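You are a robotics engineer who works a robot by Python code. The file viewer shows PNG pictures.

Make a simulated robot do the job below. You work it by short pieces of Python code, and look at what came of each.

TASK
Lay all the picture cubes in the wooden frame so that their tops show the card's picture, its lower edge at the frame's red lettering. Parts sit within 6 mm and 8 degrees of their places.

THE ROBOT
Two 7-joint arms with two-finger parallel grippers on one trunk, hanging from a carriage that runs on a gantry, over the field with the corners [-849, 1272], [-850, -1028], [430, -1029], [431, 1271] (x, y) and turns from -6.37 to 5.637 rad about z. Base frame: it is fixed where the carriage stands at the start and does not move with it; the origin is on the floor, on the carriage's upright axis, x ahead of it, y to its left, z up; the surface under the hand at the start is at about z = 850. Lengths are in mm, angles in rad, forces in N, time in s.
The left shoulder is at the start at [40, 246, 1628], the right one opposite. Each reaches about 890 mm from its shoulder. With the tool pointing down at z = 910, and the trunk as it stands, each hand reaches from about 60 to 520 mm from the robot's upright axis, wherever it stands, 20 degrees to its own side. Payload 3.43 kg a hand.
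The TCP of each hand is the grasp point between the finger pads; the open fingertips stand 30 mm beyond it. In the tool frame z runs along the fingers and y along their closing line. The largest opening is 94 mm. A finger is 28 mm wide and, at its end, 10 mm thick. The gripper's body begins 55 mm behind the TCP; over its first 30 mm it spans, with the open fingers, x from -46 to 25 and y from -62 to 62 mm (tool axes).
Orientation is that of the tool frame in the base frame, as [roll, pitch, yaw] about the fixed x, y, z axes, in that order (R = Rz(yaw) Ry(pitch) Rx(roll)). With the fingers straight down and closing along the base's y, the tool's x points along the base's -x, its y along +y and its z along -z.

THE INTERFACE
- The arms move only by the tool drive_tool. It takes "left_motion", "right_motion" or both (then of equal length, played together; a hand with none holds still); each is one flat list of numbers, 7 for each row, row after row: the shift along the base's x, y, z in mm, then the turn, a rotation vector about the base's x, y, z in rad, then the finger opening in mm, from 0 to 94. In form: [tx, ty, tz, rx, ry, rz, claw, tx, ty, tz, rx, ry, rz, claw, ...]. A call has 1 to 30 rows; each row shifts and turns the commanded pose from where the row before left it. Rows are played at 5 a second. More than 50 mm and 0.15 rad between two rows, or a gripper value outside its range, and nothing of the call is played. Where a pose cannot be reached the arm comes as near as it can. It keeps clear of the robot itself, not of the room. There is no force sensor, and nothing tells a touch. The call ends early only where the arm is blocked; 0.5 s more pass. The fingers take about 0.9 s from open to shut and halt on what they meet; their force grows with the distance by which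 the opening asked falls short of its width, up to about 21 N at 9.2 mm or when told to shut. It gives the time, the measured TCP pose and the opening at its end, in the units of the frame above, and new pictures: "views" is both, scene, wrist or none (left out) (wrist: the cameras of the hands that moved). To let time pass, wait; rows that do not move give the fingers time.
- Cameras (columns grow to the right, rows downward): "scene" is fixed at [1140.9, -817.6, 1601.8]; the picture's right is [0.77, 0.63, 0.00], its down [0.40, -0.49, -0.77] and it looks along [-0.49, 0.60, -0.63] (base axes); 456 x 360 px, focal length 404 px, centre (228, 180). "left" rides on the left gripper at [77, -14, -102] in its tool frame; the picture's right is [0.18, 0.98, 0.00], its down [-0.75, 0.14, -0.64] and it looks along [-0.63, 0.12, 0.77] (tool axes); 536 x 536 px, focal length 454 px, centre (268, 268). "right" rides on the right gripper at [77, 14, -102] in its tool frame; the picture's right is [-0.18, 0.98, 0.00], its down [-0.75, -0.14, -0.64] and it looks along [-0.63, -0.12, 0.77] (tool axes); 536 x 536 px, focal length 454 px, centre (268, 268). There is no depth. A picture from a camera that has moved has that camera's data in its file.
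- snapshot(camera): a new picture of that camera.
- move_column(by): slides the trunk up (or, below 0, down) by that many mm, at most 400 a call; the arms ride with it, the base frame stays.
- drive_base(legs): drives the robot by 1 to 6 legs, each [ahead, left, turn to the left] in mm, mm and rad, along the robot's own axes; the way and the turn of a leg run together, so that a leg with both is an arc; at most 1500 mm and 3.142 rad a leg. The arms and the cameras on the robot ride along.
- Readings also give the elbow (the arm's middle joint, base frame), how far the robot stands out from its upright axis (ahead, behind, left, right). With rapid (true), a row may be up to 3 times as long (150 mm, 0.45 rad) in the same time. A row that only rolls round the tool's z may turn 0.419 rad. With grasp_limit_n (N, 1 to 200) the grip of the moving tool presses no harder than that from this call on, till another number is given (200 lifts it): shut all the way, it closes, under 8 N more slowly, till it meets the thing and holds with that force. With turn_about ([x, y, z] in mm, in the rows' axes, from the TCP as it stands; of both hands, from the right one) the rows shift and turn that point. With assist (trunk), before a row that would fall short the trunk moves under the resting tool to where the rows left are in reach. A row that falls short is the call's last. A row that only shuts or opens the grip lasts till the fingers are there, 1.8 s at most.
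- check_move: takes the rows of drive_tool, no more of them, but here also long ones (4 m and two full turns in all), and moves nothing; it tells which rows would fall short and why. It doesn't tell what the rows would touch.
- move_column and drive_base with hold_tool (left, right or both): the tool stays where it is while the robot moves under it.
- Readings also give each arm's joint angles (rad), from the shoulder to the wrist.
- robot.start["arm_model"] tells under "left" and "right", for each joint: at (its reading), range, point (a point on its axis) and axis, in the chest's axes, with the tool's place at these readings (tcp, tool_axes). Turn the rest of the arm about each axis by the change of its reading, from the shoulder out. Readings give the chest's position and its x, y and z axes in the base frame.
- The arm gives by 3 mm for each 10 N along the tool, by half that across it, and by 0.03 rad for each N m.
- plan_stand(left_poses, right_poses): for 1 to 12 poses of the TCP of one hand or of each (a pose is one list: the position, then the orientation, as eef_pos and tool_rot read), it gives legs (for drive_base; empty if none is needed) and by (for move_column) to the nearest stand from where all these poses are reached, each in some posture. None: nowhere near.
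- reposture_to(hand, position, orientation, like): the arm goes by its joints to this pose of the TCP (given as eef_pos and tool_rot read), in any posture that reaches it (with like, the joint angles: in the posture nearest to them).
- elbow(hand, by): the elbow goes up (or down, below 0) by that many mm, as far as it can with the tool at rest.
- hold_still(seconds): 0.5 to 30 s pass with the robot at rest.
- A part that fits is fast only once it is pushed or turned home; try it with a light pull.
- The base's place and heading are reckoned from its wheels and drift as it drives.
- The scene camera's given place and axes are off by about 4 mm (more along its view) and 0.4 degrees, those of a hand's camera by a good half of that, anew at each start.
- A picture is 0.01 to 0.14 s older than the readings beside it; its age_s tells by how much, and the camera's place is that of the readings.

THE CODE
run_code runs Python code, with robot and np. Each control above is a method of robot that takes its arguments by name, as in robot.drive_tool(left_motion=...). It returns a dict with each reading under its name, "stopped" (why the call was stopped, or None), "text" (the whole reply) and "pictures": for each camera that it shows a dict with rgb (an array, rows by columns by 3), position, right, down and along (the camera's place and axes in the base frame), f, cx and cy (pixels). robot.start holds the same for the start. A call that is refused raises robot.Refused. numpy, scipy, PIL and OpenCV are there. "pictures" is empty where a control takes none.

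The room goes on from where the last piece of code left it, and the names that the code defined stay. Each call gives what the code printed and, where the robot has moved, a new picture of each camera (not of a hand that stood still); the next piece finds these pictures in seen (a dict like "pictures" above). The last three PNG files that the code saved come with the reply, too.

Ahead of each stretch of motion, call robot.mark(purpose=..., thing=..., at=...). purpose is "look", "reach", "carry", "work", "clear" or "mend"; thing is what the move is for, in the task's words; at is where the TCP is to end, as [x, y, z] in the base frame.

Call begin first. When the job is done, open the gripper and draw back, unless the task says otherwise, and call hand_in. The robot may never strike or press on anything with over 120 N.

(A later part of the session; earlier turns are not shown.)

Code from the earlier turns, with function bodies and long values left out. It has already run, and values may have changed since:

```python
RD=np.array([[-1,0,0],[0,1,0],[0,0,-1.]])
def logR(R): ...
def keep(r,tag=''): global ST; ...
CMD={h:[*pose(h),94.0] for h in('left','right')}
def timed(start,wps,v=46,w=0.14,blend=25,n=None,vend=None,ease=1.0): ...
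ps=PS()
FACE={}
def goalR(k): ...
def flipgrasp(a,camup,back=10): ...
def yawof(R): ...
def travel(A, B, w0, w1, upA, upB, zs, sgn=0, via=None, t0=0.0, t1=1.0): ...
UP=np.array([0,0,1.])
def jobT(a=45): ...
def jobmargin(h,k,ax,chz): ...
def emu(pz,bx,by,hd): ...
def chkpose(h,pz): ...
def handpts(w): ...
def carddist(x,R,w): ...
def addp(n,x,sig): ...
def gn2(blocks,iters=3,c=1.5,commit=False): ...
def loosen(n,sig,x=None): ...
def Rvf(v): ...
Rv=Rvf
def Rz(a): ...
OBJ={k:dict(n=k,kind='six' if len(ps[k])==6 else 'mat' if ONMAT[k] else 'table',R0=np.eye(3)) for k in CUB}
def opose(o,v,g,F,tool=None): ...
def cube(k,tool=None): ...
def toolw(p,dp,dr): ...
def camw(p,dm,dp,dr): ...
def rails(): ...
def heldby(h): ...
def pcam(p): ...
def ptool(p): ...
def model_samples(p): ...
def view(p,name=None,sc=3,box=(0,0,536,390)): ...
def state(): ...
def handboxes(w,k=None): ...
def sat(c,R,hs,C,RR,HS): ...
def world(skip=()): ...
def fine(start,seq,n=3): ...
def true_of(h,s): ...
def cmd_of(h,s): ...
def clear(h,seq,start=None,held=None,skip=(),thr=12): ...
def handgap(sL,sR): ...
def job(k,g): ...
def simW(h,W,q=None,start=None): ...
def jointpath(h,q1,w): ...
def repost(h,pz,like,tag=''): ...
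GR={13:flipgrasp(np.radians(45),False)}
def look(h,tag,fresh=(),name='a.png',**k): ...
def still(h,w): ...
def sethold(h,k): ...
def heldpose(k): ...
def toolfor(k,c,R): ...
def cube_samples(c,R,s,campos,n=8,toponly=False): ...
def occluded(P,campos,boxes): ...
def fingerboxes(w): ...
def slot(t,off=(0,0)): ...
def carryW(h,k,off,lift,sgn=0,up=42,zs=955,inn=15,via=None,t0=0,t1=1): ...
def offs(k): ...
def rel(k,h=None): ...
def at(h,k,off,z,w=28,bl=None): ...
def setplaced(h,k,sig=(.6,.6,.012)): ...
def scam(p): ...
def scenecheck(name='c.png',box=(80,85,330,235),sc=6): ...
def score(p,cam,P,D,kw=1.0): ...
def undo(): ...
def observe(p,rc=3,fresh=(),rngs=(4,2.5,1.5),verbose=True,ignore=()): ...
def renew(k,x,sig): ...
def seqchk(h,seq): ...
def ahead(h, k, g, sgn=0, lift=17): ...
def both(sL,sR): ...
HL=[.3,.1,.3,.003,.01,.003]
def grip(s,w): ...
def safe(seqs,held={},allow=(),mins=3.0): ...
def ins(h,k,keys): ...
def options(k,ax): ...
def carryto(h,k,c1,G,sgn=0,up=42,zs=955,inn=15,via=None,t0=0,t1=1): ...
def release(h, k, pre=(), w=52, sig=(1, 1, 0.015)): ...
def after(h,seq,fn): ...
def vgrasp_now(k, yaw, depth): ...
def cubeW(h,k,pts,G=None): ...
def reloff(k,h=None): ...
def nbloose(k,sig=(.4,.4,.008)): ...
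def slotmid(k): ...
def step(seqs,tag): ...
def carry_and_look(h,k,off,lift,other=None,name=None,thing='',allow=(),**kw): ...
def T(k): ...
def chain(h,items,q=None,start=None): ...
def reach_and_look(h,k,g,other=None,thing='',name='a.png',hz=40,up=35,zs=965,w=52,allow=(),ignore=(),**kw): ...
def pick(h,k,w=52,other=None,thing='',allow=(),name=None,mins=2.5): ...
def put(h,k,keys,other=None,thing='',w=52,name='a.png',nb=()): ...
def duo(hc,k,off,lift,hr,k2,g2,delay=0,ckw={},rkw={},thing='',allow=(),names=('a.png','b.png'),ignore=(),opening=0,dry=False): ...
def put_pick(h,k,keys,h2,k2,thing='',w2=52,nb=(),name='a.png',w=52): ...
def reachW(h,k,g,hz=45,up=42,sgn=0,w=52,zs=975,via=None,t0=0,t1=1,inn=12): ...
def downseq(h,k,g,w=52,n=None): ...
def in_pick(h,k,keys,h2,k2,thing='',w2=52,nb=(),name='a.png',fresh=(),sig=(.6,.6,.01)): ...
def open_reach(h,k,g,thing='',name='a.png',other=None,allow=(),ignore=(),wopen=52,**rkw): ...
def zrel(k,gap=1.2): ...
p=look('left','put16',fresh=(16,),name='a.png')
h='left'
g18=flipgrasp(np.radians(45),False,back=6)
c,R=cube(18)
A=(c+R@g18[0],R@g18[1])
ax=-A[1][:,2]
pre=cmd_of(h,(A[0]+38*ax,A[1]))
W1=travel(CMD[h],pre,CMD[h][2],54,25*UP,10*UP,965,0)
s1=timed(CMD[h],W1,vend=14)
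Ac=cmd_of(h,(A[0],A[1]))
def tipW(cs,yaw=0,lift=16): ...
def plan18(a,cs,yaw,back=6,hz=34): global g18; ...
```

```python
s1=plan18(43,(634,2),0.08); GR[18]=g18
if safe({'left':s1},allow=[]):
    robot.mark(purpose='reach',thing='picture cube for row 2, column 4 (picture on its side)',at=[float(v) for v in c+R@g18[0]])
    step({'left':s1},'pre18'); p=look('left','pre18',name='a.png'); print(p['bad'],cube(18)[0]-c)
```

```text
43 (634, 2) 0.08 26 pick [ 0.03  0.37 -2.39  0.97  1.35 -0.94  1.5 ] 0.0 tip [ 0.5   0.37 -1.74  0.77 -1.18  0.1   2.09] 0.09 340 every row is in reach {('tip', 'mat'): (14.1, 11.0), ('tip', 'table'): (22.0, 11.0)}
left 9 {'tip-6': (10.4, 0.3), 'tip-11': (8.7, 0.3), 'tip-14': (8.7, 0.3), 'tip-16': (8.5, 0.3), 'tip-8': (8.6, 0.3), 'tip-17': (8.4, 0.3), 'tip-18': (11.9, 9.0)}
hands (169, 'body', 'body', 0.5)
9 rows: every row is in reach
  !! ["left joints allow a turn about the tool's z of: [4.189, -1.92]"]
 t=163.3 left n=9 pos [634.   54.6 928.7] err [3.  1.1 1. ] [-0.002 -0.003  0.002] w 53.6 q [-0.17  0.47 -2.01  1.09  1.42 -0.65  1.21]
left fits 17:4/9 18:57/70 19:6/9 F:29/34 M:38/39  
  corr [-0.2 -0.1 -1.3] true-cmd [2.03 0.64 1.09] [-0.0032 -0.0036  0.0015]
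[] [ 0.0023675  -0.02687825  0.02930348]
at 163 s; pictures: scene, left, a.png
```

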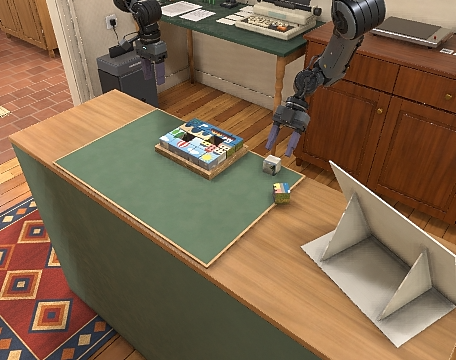

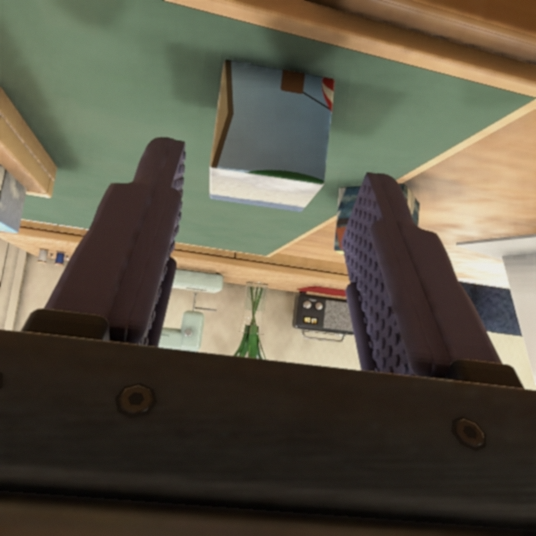

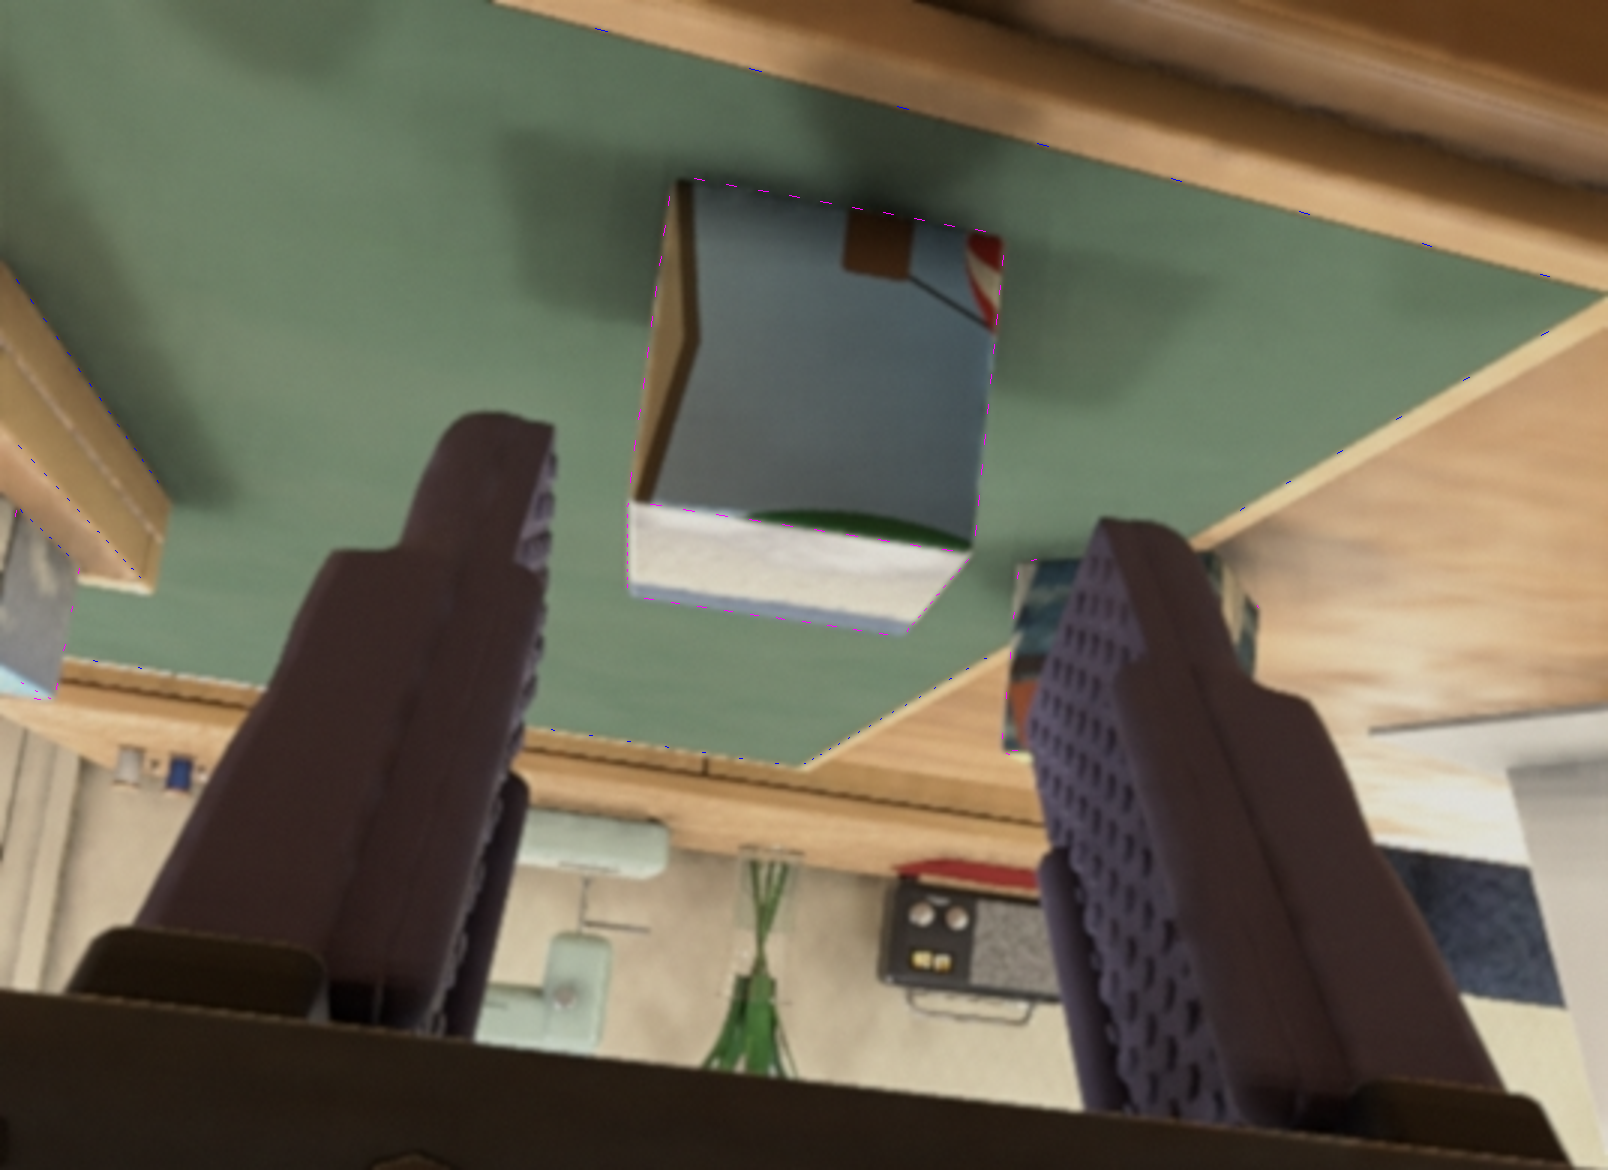

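```python
c,R=cube(18); A=(c+R@g18[0],R@g18[1]); G=cmd_of(h,(A[0],A[1],54)); ax=-A[1][:,2]; d=CMD[h][0]-G[0]; al=d@ax; lat=d-al*ax
s=[[G[0]+al*(1-t)*ax+lat*(1-min(1,t*2.2)),Rv(logR(G[1]@CMD[h][1].T)*min(1,t*2.2))@CMD[h][1],54] for t in (.22,.5,.75,.92,1)]
if safe({h:s}):
    robot.mark(purpose='reach',thing='picture cube for row 2, column 4 (picture on its side)',at=[float(v) for v in A[0]])
    step({h:s+[grip(s,28)]},'grip18'); sethold(h,18); p=look(h,'grip18',fresh=(18,),name='a.png'); print(p['bad'],heldpose(18))
```

```text
left 5 {'tip-18': (6.8, 0.7), 'finger-18': (7.1, 5.0)}
hands (351, 'body', 'body', 1.0)
5 rows: every row is in reach
  !! ["left joints allow a turn about the tool's z of: [4.538, -2.967]"]
 t=165.2 left n=6 pos [634.5  31.4 905.4] err [1.7 1.1 2.2] [-0.002 -0.002 -0.   ] w 39.4 q [-0.16  0.46 -1.93  1.02  1.3  -0.6   1.29]
left fits 18:33/44 F:12/14 M:33/33  
  corr [ 0.5 -1.  -0.1] true-cmd [2.77 0.26 1.64] [-0.0047 -0.0018 -0.001 ] held 18 [ 0.036  0.439 38.583 -0.008  0.033 -0.012]
[] (array([ 0.03618971,  0.4387304 , 38.58344506]), array([[ 0.01157329,  0.7081147 , -0.70600257],
       [ 0.99990028, -0.01390986,  0.00243959],
       [-0.00809289, -0.7059604 , -0.70820507]]))
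at 165 s; pictures: scene, left, a.png
```

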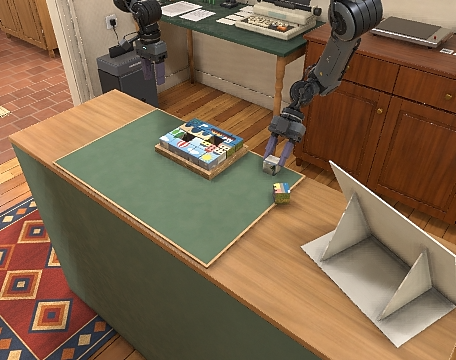

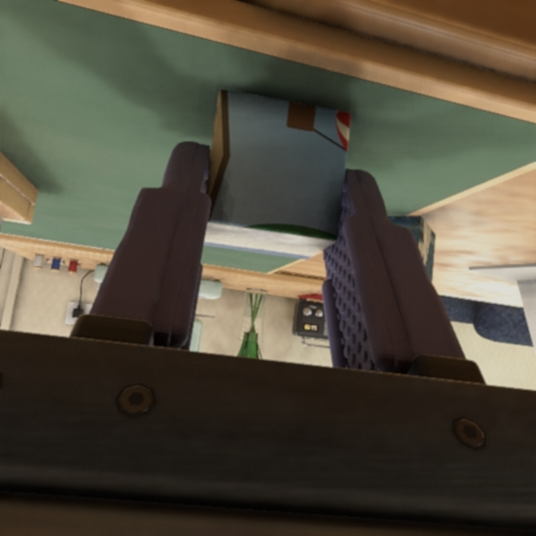

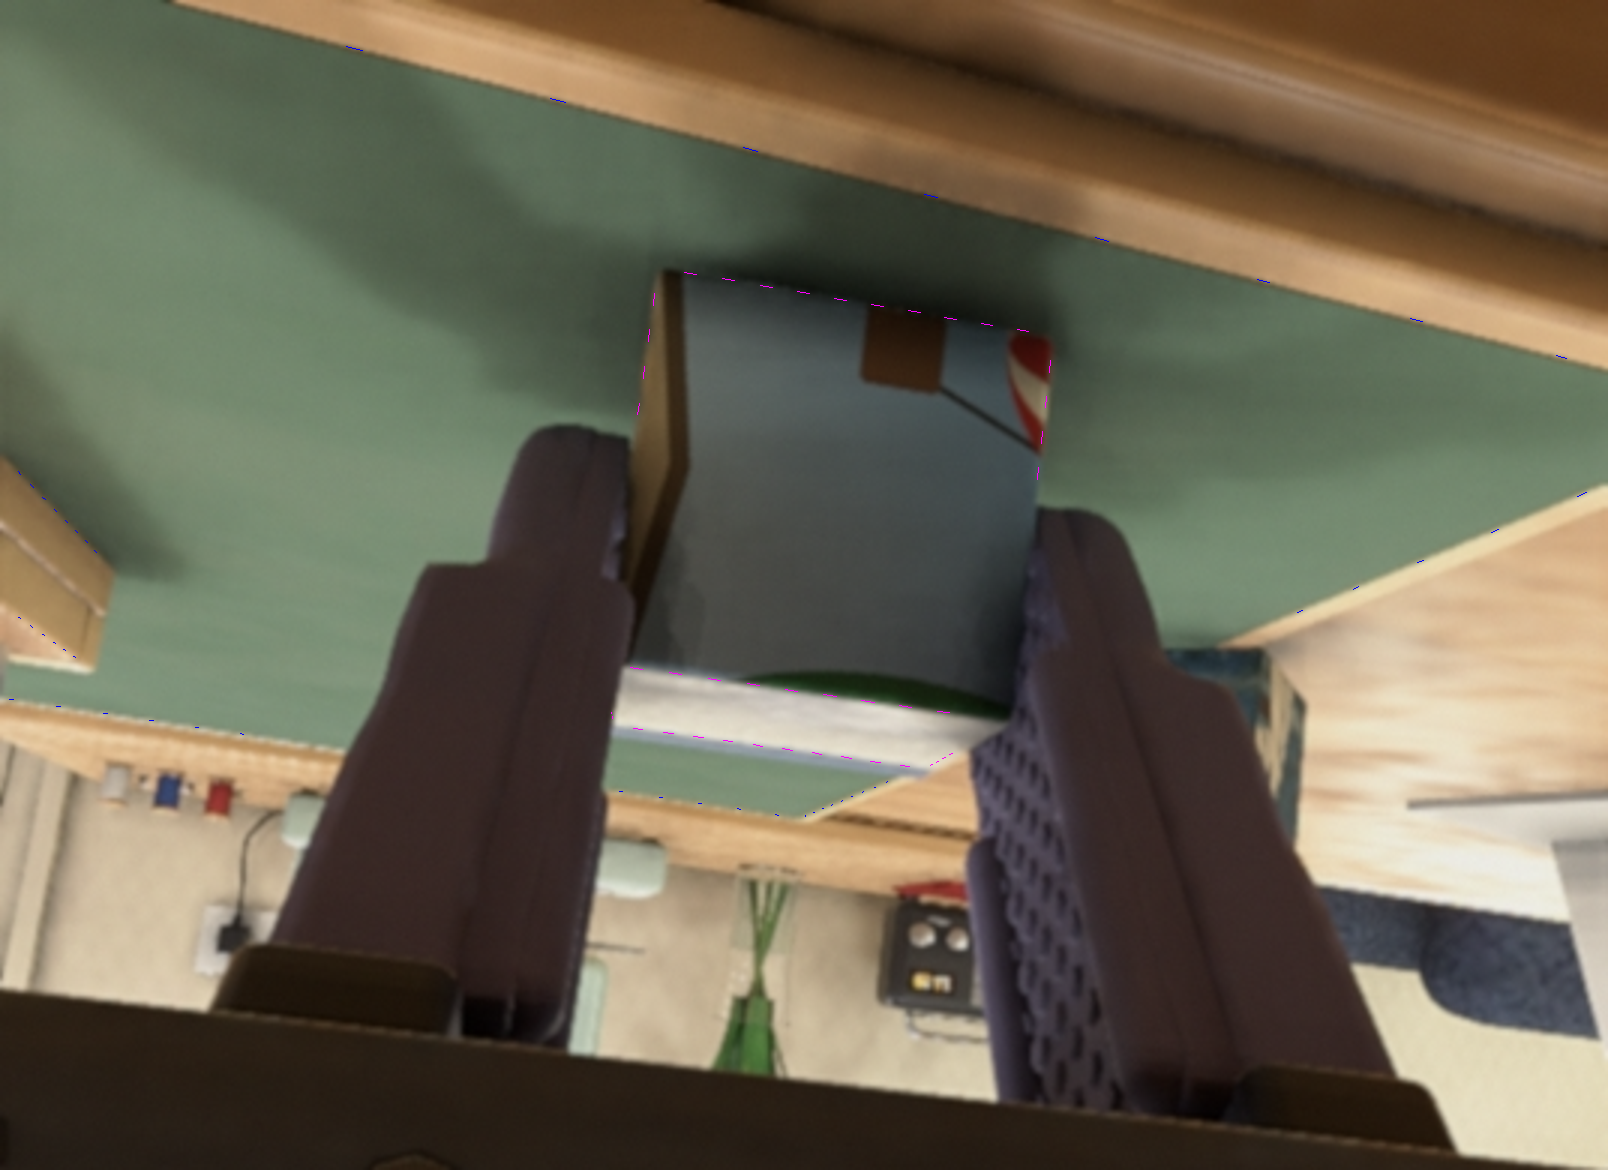

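```python
undo(); print(heldpose(18)[0]); p=look(h,'grip18',name='a.png',rngs=(2,1.5,1.2)); print(p['bad'],heldpose(18)); print(cube(18,true_of(h,CMD[h])[:2]))
```

```text
[ 0.  0. 36.]
left fits 18:34/42 F:12/14 M:31/31  
  corr [ 0.5 -1.  -0.2] true-cmd [2.8  0.22 1.6 ] [-0.0049 -0.0019 -0.0009] held 18 [-0.407  0.284 37.778 -0.003 -0.001 -0.006]
[] (array([-0.40720303,  0.2835912 , 37.77768215]), array([[ 0.00630822,  0.73226514, -0.68099044],
       [ 0.99997614, -0.00653623,  0.00223471],
       [-0.00281471, -0.68098828, -0.7322889 ]]))
(array([638.31976874,   4.50946334, 877.44143749]), array([[ 0.99489246, -0.1008688 ,  0.00380573],
       [ 0.10085679,  0.99489572,  0.00322701],
       [-0.00411181, -0.00282669,  0.99998755]]))
at 165 s; pictures: a.png
```

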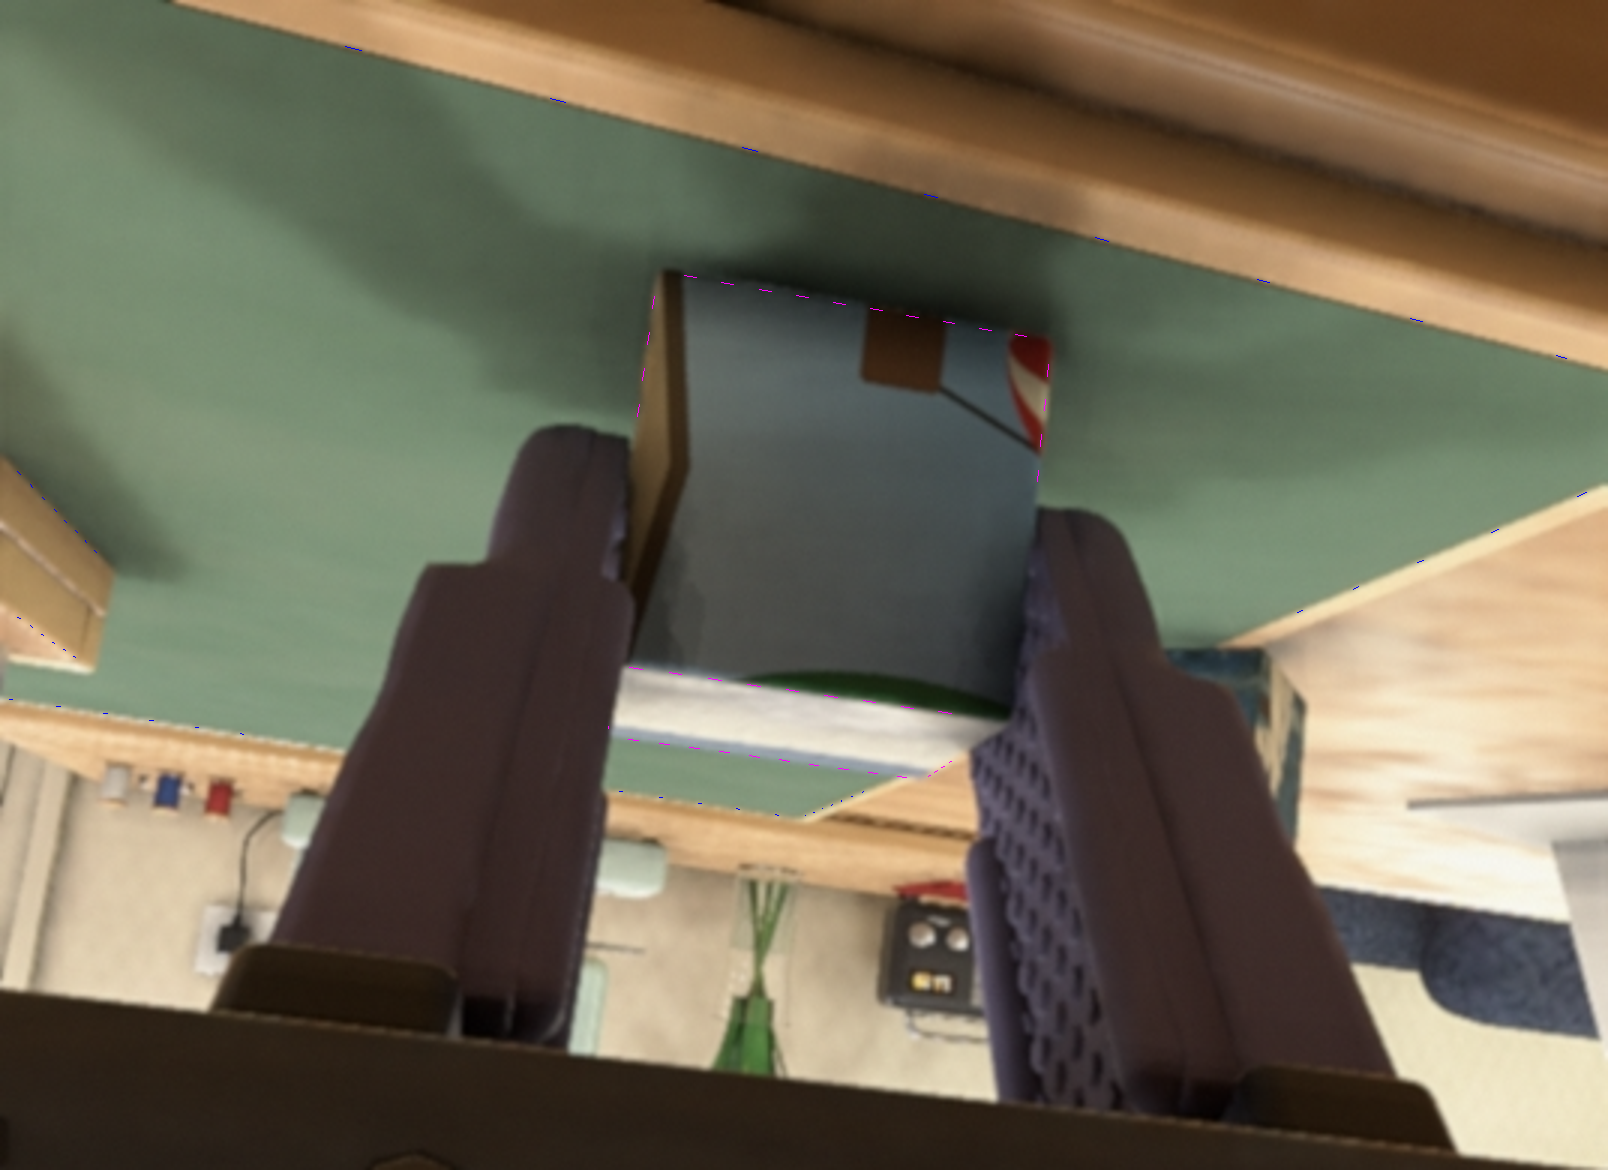

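```python
c,R=cube(18,true_of(h,CMD[h])[:2]); G18=Rz(0.08)@Rv([np.pi/2,0,0]); cs=np.array([634,2,877.9+4]); d=logR(G18@R.T); W=[]
for t in np.linspace(0,1,17)[1:]:
    u=np.clip((t-.08)/.86,0,1); Rt=Rv(d*u)@R; zz=13*min(1,np.sin(np.pi*t)*2.5)+8.3*np.sin(np.pi*u)*0.6
    cc=c+(cs-c)*(3*u*u-2*u**3)+[0,0,zz]; x_,R_=toolfor(18,cc,Rt); W.append((*cmd_of(h,(x_,R_,28)),1e3))
W[-1]=W[-1][:3]; s=timed(CMD[h],W,w=0.13); print(simW(h,W),clear(h,s,held=heldpose(18),thr=25))
if safe({h:s},allow=[('cube','mat')]):
    robot.mark(purpose='work',thing='tip the picture cube so that its picture is on top',at=[float(v) for v in s[-1][0]])
    step({h:s},'tip18'); loosen(OBJ[18]['n'],HL); p=look(h,'tip18',name='a.png',rngs=(2.5,1.5,1.2)); print(p['bad']); c_,R_=cube(18,true_of(h,CMD[h])[:2]); print(c_.round(1),np.degrees(logR(R_@G18.T)).round(2))
```

```text
(array([ 0.38,  0.38, -1.36,  0.72, -1.32, -0.18,  1.92]), array([1.01, 0.78, 0.63, 0.68, 0.14, 1.16, 0.87]), 343) {('tip', 'mat'): (18.8, 14.0), ('cube', 'mat'): (2.7, 0.3), ('cube', 'table'): (10.6, 0.3)}
left 14 {'cube-mat': (2.7, 0.3), 'cube-table': (10.6, 0.3)}
hands (350, 'body', 'body', 6.5)
14 rows: every row is in reach
  !! ["left joints allow a turn about the tool's z of: [5.585, -1.222]"]
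 t=168.7 left n=14 pos [635.1 -25.3 907.3] err [1.9 0.2 1. ] [-0.004  0.002 -0.001] w 38.8 q [ 0.36  0.4  -1.32  0.75 -1.33 -0.21  1.91]
left fits 18:39/41 M:13/13  
  corr [ 0.4 -0.8 -0.2] true-cmd [1.79 0.07 2.39] [-0.0062  0.0011 -0.0025] held 18 [ 0.258  0.193 37.206 -0.001  0.003 -0.002]
[]
[632.9   1.8 883.5] [ 0.14  0.44 -0.18]
at 169 s; pictures: scene, left, a.png
```

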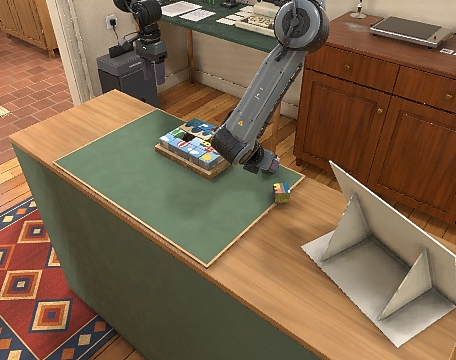

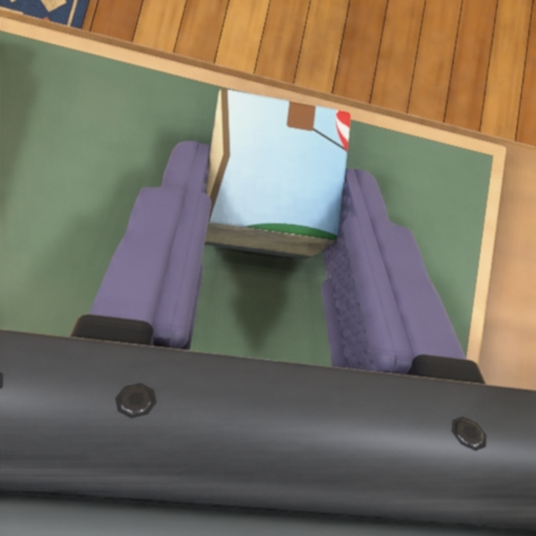

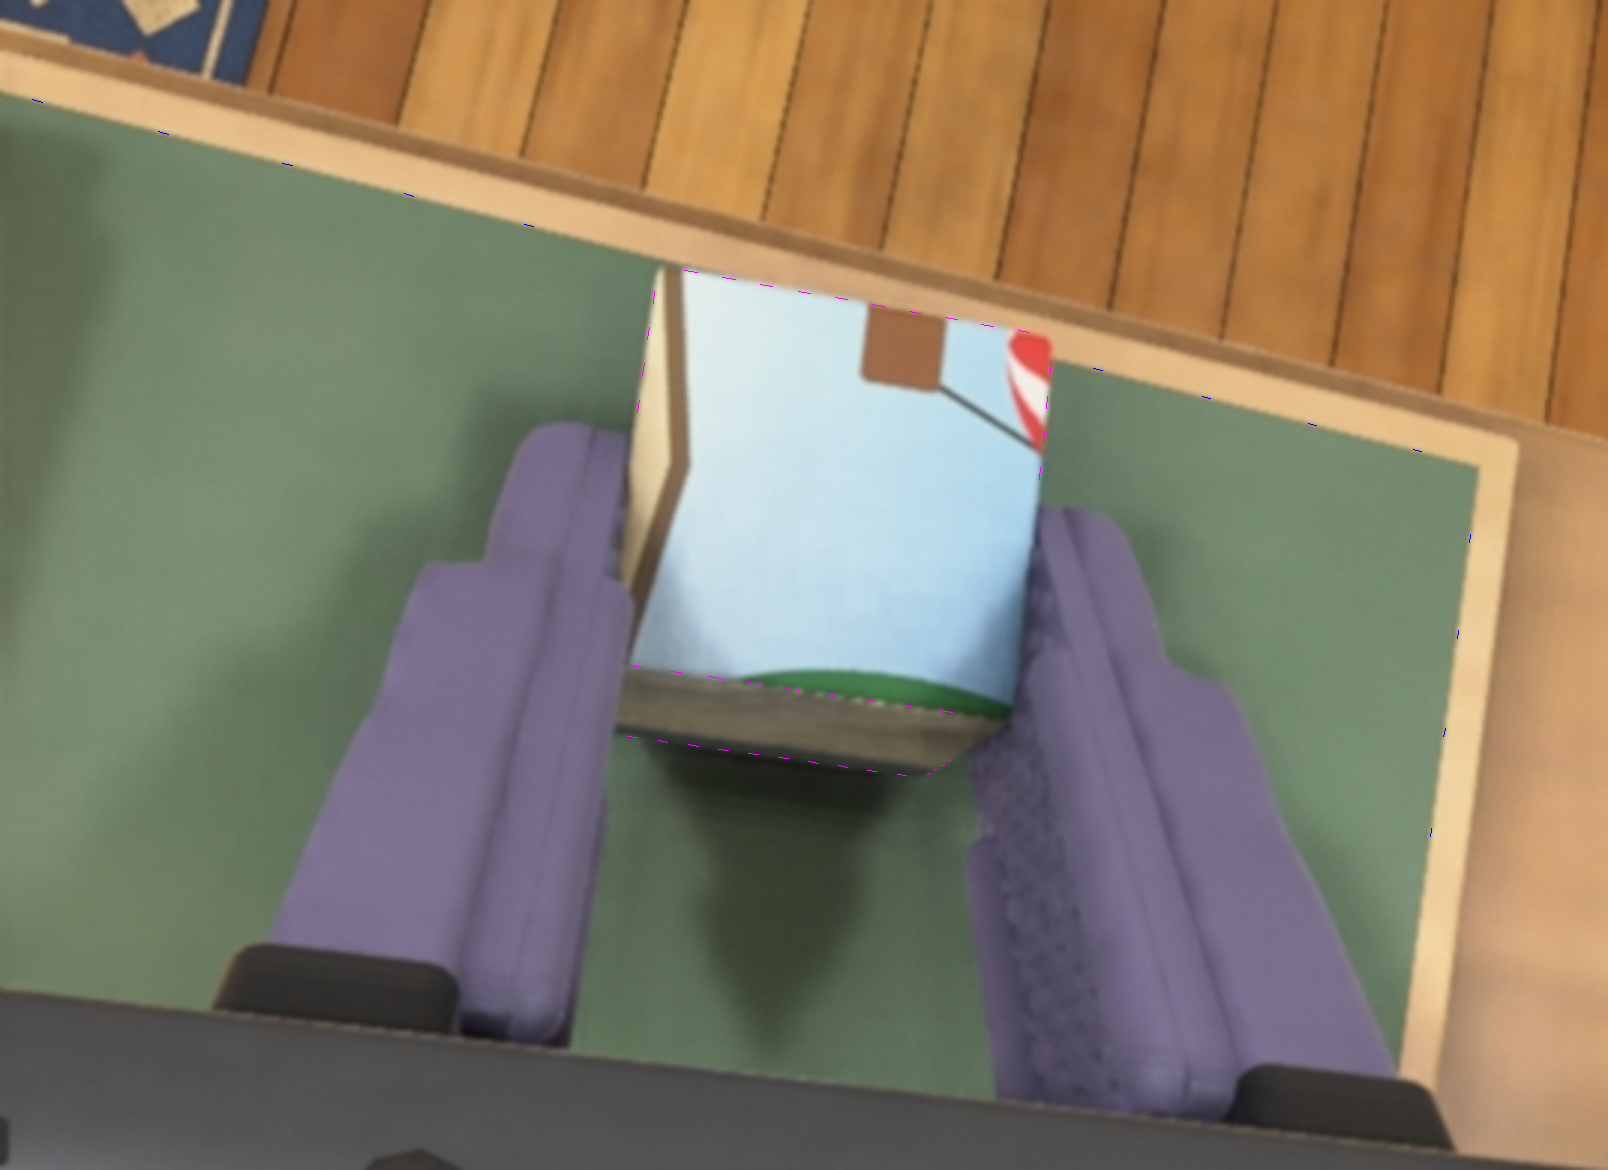

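```python
c_,R_=cube(18,true_of(h,CMD[h])[:2]); sq=[]
for zz in (2.6,0.6,0.1):
    x_,Rt_=toolfor(18,np.array([c_[0],c_[1],877.9+zz]),G18); sq.append(list(cmd_of(h,(x_,Rt_,28))))
print(seqchk(h,sq)); robot.mark(purpose='work',thing='set the tipped picture cube down to grip it from above',at=[float(v) for v in sq[-1][0]])
step({h:sq+[grip(sq,54)]},'down18')
n=('m',18,len(ps.x)); addp(n,[c_[0],c_[1],0.0],[1.2,1.2,.02]); OBJ[18]=dict(n=n,kind='mat',R0=G18); print(cube(18))
p=look(h,'down18',fresh=(18,),name=None); print(p['bad'],cube(18)[0])
g=vgrasp_now(18,-np.pi/2,8); A,B=job(18,g); print(A[0],np.degrees(yawof(A[1])),B[0],np.degrees(yawof(B[1])))
pre=cmd_of(h,(A[0]+[0,0,12],A[1],52)); x0,R0,_=CMD[h]; piv=cube(18)[0]; d=logR(pre[1]@R0.T); W=[]
r0=R0.T@(x0-piv); r1=pre[1].T@(pre[0]-piv)
for t in np.linspace(0,1,9)[1:]:
    Rt=Rv(d*t)@R0; W.append((piv+Rt@(r0+(r1-r0)*t),Rt,54,1e3))
W[-1]=W[-1][:3]; s=timed(CMD[h],W,w=.13)
if safe({h:s}):
    GR[18]=g; robot.mark(purpose='reach',thing='picture cube for row 2, column 4',at=[float(v) for v in A[0]])
    step({h:s},'pre18b'); p=look(h,'pre18b',name='a.png'); print(p['bad'],cube(18)[0])
```

```text
every row is in reach
  !! ["left joints allow a turn about the tool's z of: [5.585, -1.222]"]
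 t=169.9 left n=4 pos [633.8 -23.6 902.9] err [0.7 1.9 2. ] [0.005 0.002 0.003] w 54.3 q [ 0.37  0.36 -1.33  0.67 -1.32 -0.19  1.89]
(array([632.86388422,   1.84777861, 877.94407215]), array([[ 0.99680171, -0.        ,  0.07991469],
       [ 0.07991469,  0.        , -0.99680171],
       [ 0.        ,  1.        ,  0.        ]]))
left fits 18:67/70 M:12/12  
  corr [ 0.6  0.3 -0.6] true-cmd [2.08 1.05 0.68] [0.0015 0.0014 0.0023]
[] [632.67305393   2.76394835 877.94912309]
[632.67305393   2.76394835 919.94912309] -85.25936806313595 [369.51162988 -74.11242    930.20889213] 179.95890830404824
left 8 {'tip-18': (6.9, 1.3), 'finger-18': (6.9, 1.3)}
hands (347, 'body', 'body', 8.0)
8 rows: every row is in reach
  !! ["left joints allow a turn about the tool's z of: [5.585, -2.967]"]
 t=171.9 left n=8 pos [632.2   2.2 933.4] err [1.6 0.5 2.1] [ 0.003 -0.006  0.002] w 54.3 q [ 0.05  0.88 -1.51  1.71 -0.14 -0.84  1.77]
left fits 18:63/70 M:11/11  
  corr [-0.1  1.1  0. ] true-cmd [2.12 0.15 2.25] [ 0.0039 -0.0022  0.0028]
[] [632.58777483   2.7766385  877.94588371]
at 172 s; pictures: scene, left, a.png
```

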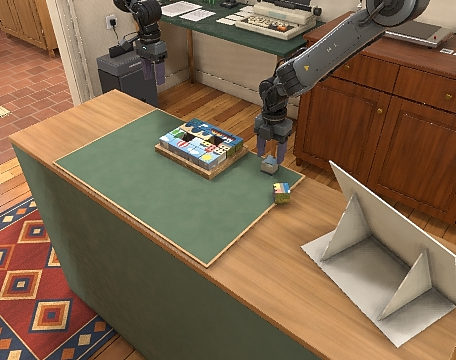

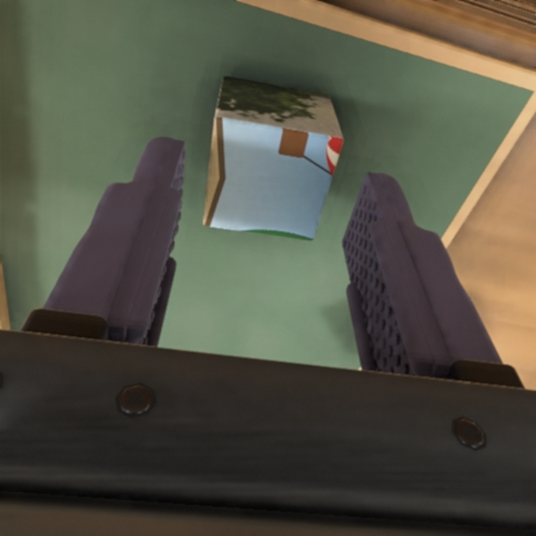

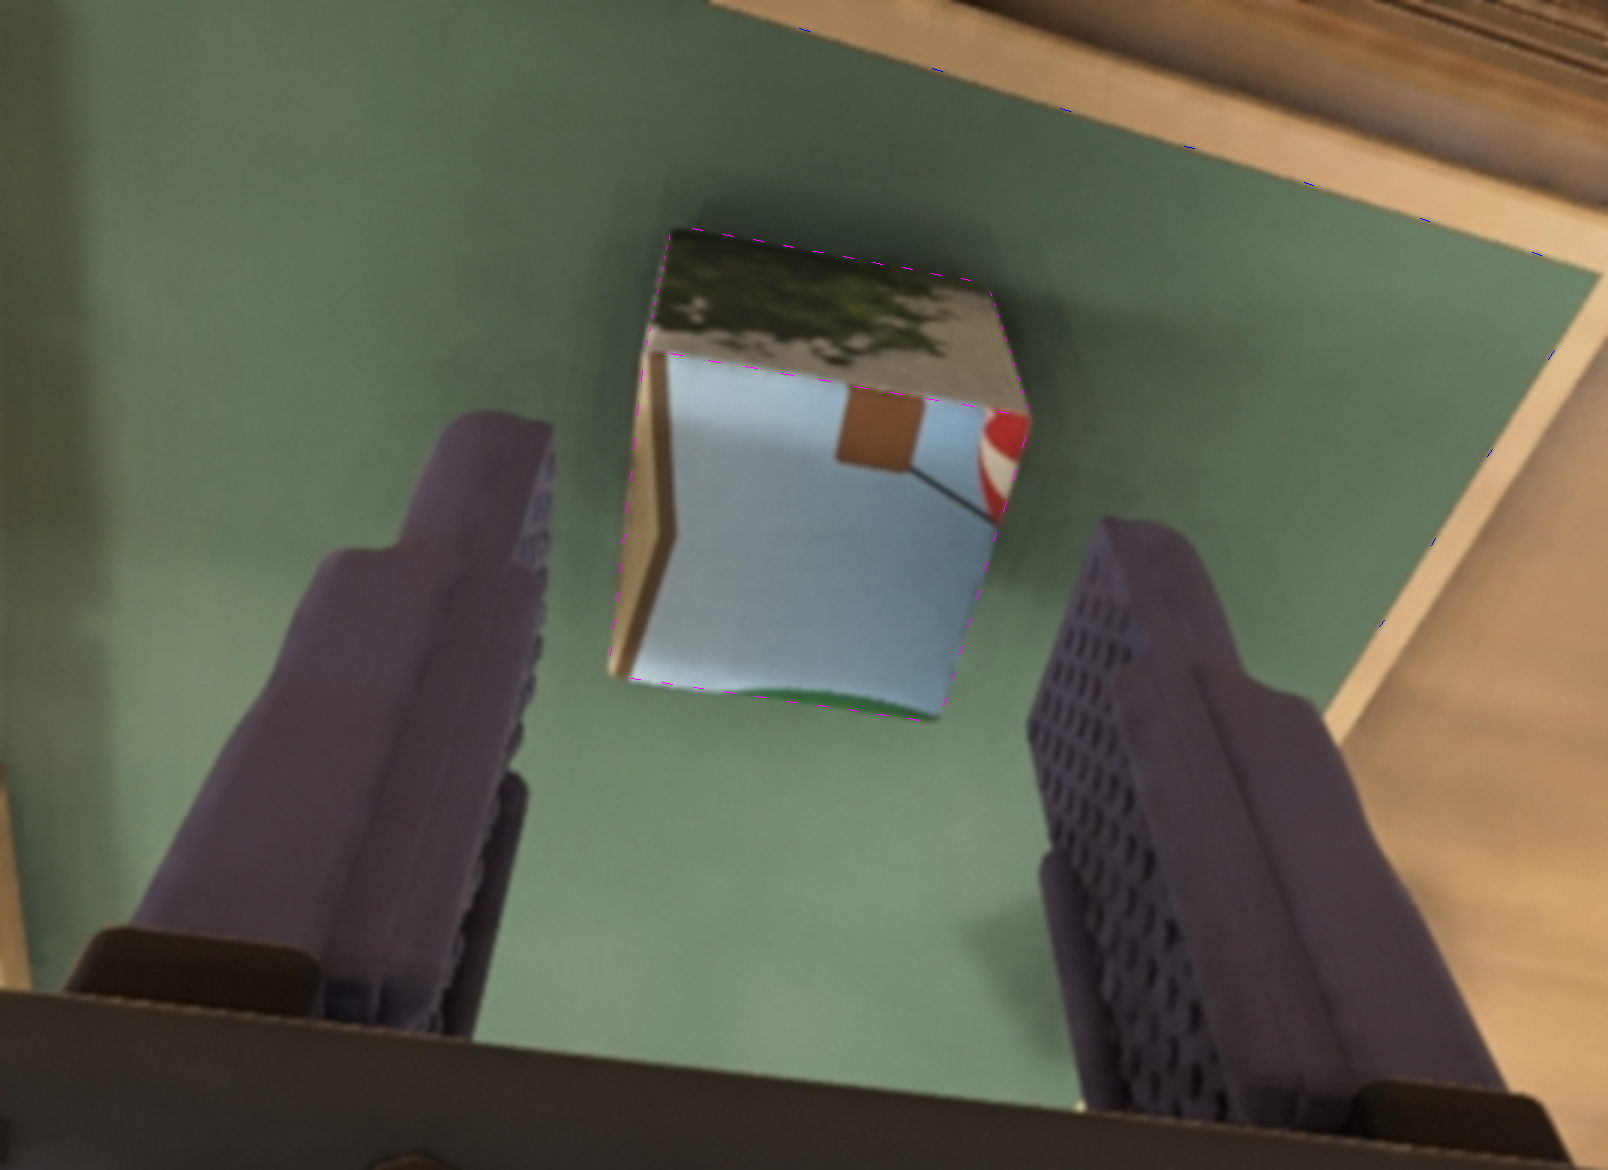

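```python
s=downseq(h,18,GR[18],w=54,n=3); robot.mark(purpose='reach',thing='picture cube for row 2, column 4',at=[float(v) for v in s[-1][0]])
step({h:s+[grip(s,28)]},'grip18b'); sethold(h,18); p=look(h,'grip18b',fresh=(18,),name=None); print(p['bad'],ST['left_width'],slotmid(18))
if 37<ST['left_width']<41 and 18 not in p['bad']:
    p=carry_and_look(h,18,(1.6,-0.8),46,name='a.png',thing='picture cube for row 2, column 4',inn=8,zs=962,up=45)
```

```text
!! ["left joints allow a turn about the tool's z of: [5.585, -2.967]"]
 t=173.5 left n=4 pos [631.3   2.4 919.5] err [ 0.8 -0.2  1.8] [-0.001  0.002  0.003] w 38.8 q [ 0.04  0.85 -1.52  1.65 -0.11 -0.8   1.75]
left fits 18:46/50 M:11/11  
  corr [-0.3  0.3 -0.3] true-cmd [1.28 0.51 1.83] [-0.0038  0.0024  0.0025] held 18 [-0.181  0.377 41.65  -0.005 -0.002  0.002]
[] 38.8 [(-0.3, 2.85), (-1.52, 0.6)]
left 15 {'cube-mat': (7.1, 0.3), 'cube-1': (6.3, 15.0), 'cube-2': (6.3, 15.0), 'cube-5': (6.3, 15.0), 'cube-6': (6.3, 15.0), 'cube-12': (6.3, 15.0), 'cube-14': (6.3, 15.0), 'cube-15': (6.3, 15.0), 'cube-20': (6.3, 15.0)}
hands (96, 'wrist', 'body', 15.0)
15 rows: every row is in reach
  !! ["left joints allow a turn about the tool's z of: [4.887, -4.538]"]
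 t=177.0 left n=15 pos [372.5 -74.8 976. ] err [2.6 0.4 2. ] [ 0.001 -0.004 -0.004] w 38.8 q [ 0.44  0.19 -1.63  1.44 -0.95 -1.02  0.97]
left fits 1:8/9 3:28/29 4:9/9 5:21/21 6:21/24 9:26/28 12:12/12 14:24/27 15:5/6 18:46/50 20:15/17 M:5/5  
  corr [-0.8  0.9 -1. ] true-cmd [2.05 0.52 2.15] [ 0.0007 -0.0016 -0.0028] held 18 [-0.167  0.379 41.562 -0.009 -0.001 -0.001]
cube 18 (1, 3) off [ 2.55 -0.61 46.4 ] turn(deg) [-0.02 -0.29 -0.13] [(-0.31, 2.78), (-1.53, 0.68)]
at 177 s; pictures: scene, left, a.png
```

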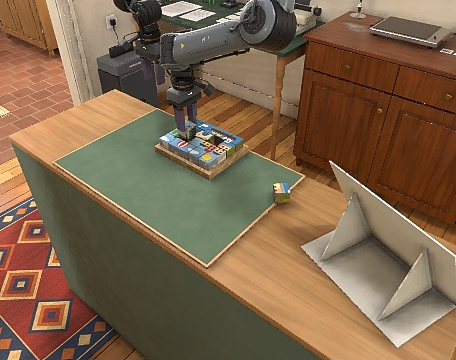

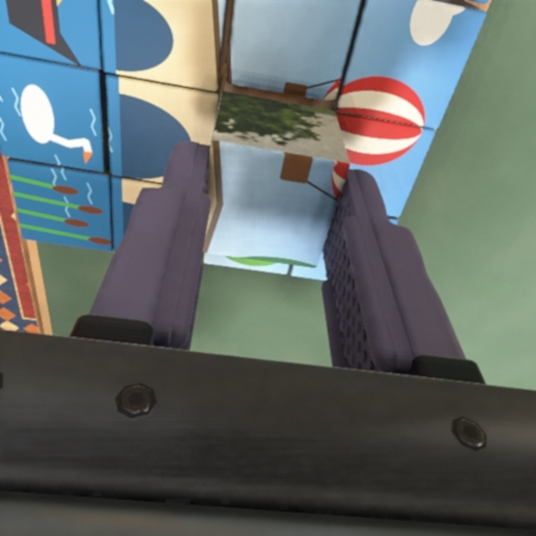

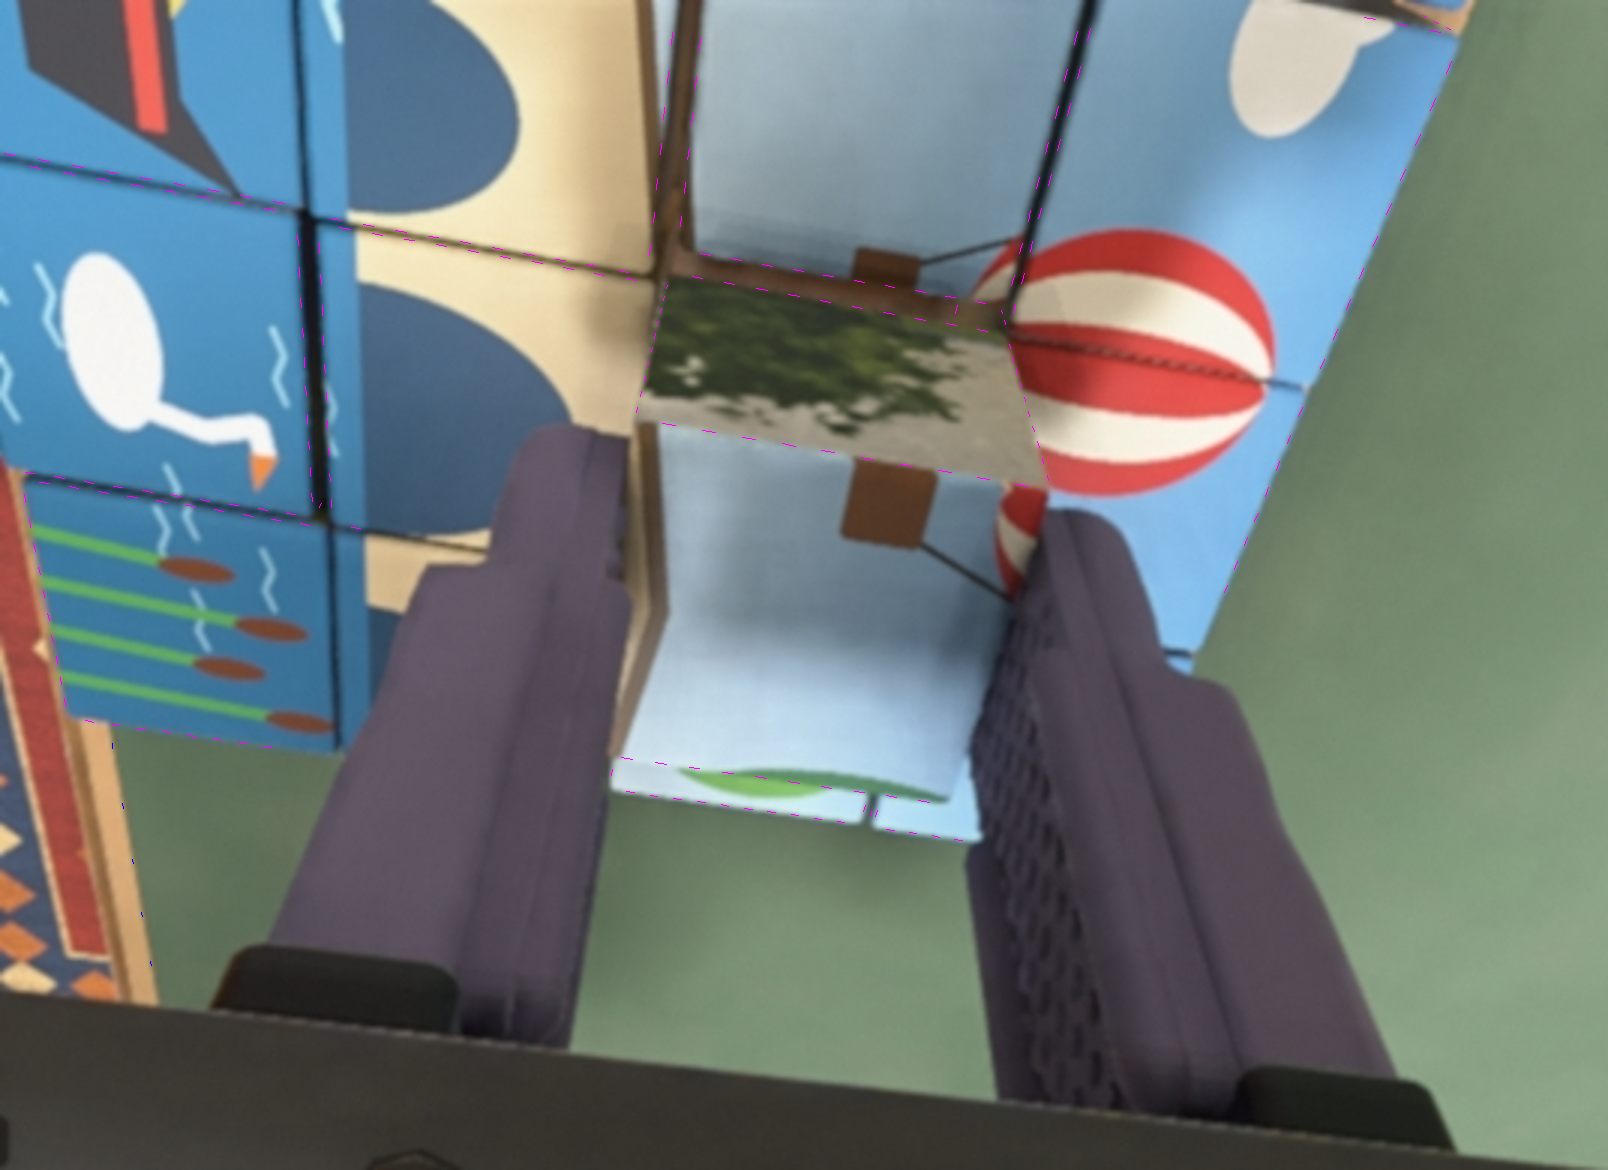

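```python
p=in_pick('left',18,[((1.8,-0.6),44.6),((1.3,-0.6),42.8),((1.2,-0.6),41),((1.2,-0.6),39.2),((1.2,-0.6),37),((1.2,-0.6),34.5)],None,None,thing='picture cube for row 2, column 4',nb=(1,5,6,12),sig=(.3,.3,.006))
```

```text
{('cube', 1): (1.0, 6.0), ('cube', 2): (3.0, 3.0), ('cube', 5): (1.4, 3.0), ('cube', 6): (1.6, 6.0), ('cube', 12): (1.7, 6.0), ('cube', 14): (1.2, 6.0), ('cube', 15): (1.9, 3.0), ('cube', 20): (2.5, 2.3)}
6 rows: every row is in reach
  !! ["left joints allow a turn about the tool's z of: [4.712, -4.538]"]
 t=178.4 left n=6 pos [371.1 -74.  963.6] err [2.3 1.2 1.5] [ 0.001 -0.001 -0.005] w 38.8 q [ 0.45  0.18 -1.66  1.4  -0.88 -0.99  0.94]
left fits 1:16/19 3:25/27 4:7/7 5:21/21 6:20/24 9:23/23 12:16/16 14:31/33 15:6/7 18:45/50 20:14/17  
  corr [ 0.4  0.2 -1.1] true-cmd [1.37 1.63 2.47] [ 0.0003 -0.0001 -0.0028] held 18 [-0.22   0.392 41.508 -0.008 -0.004 -0.002]
bad []
cube 18 (1, 3) off [ 0.4   0.48 34.86] turn(deg) [0.04 0.24 0.03]
cube 1 (0, 3) off [-0.37 -0.62 -0.09] turn(deg) [0.   0.   0.41]
cube 5 (2, 3) off [-1.23 -0.11 -0.09] turn(deg) [0.   0.   0.14]
cube 6 (1, 2) off [ 1.92 -0.73 -0.09] turn(deg) [0.   0.   0.75]
cube 12 (1, 4) off [ 0.69 -0.38 -0.09] turn(deg) [0.   0.   0.06]
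at 178 s; pictures: scene, left, a.png
```

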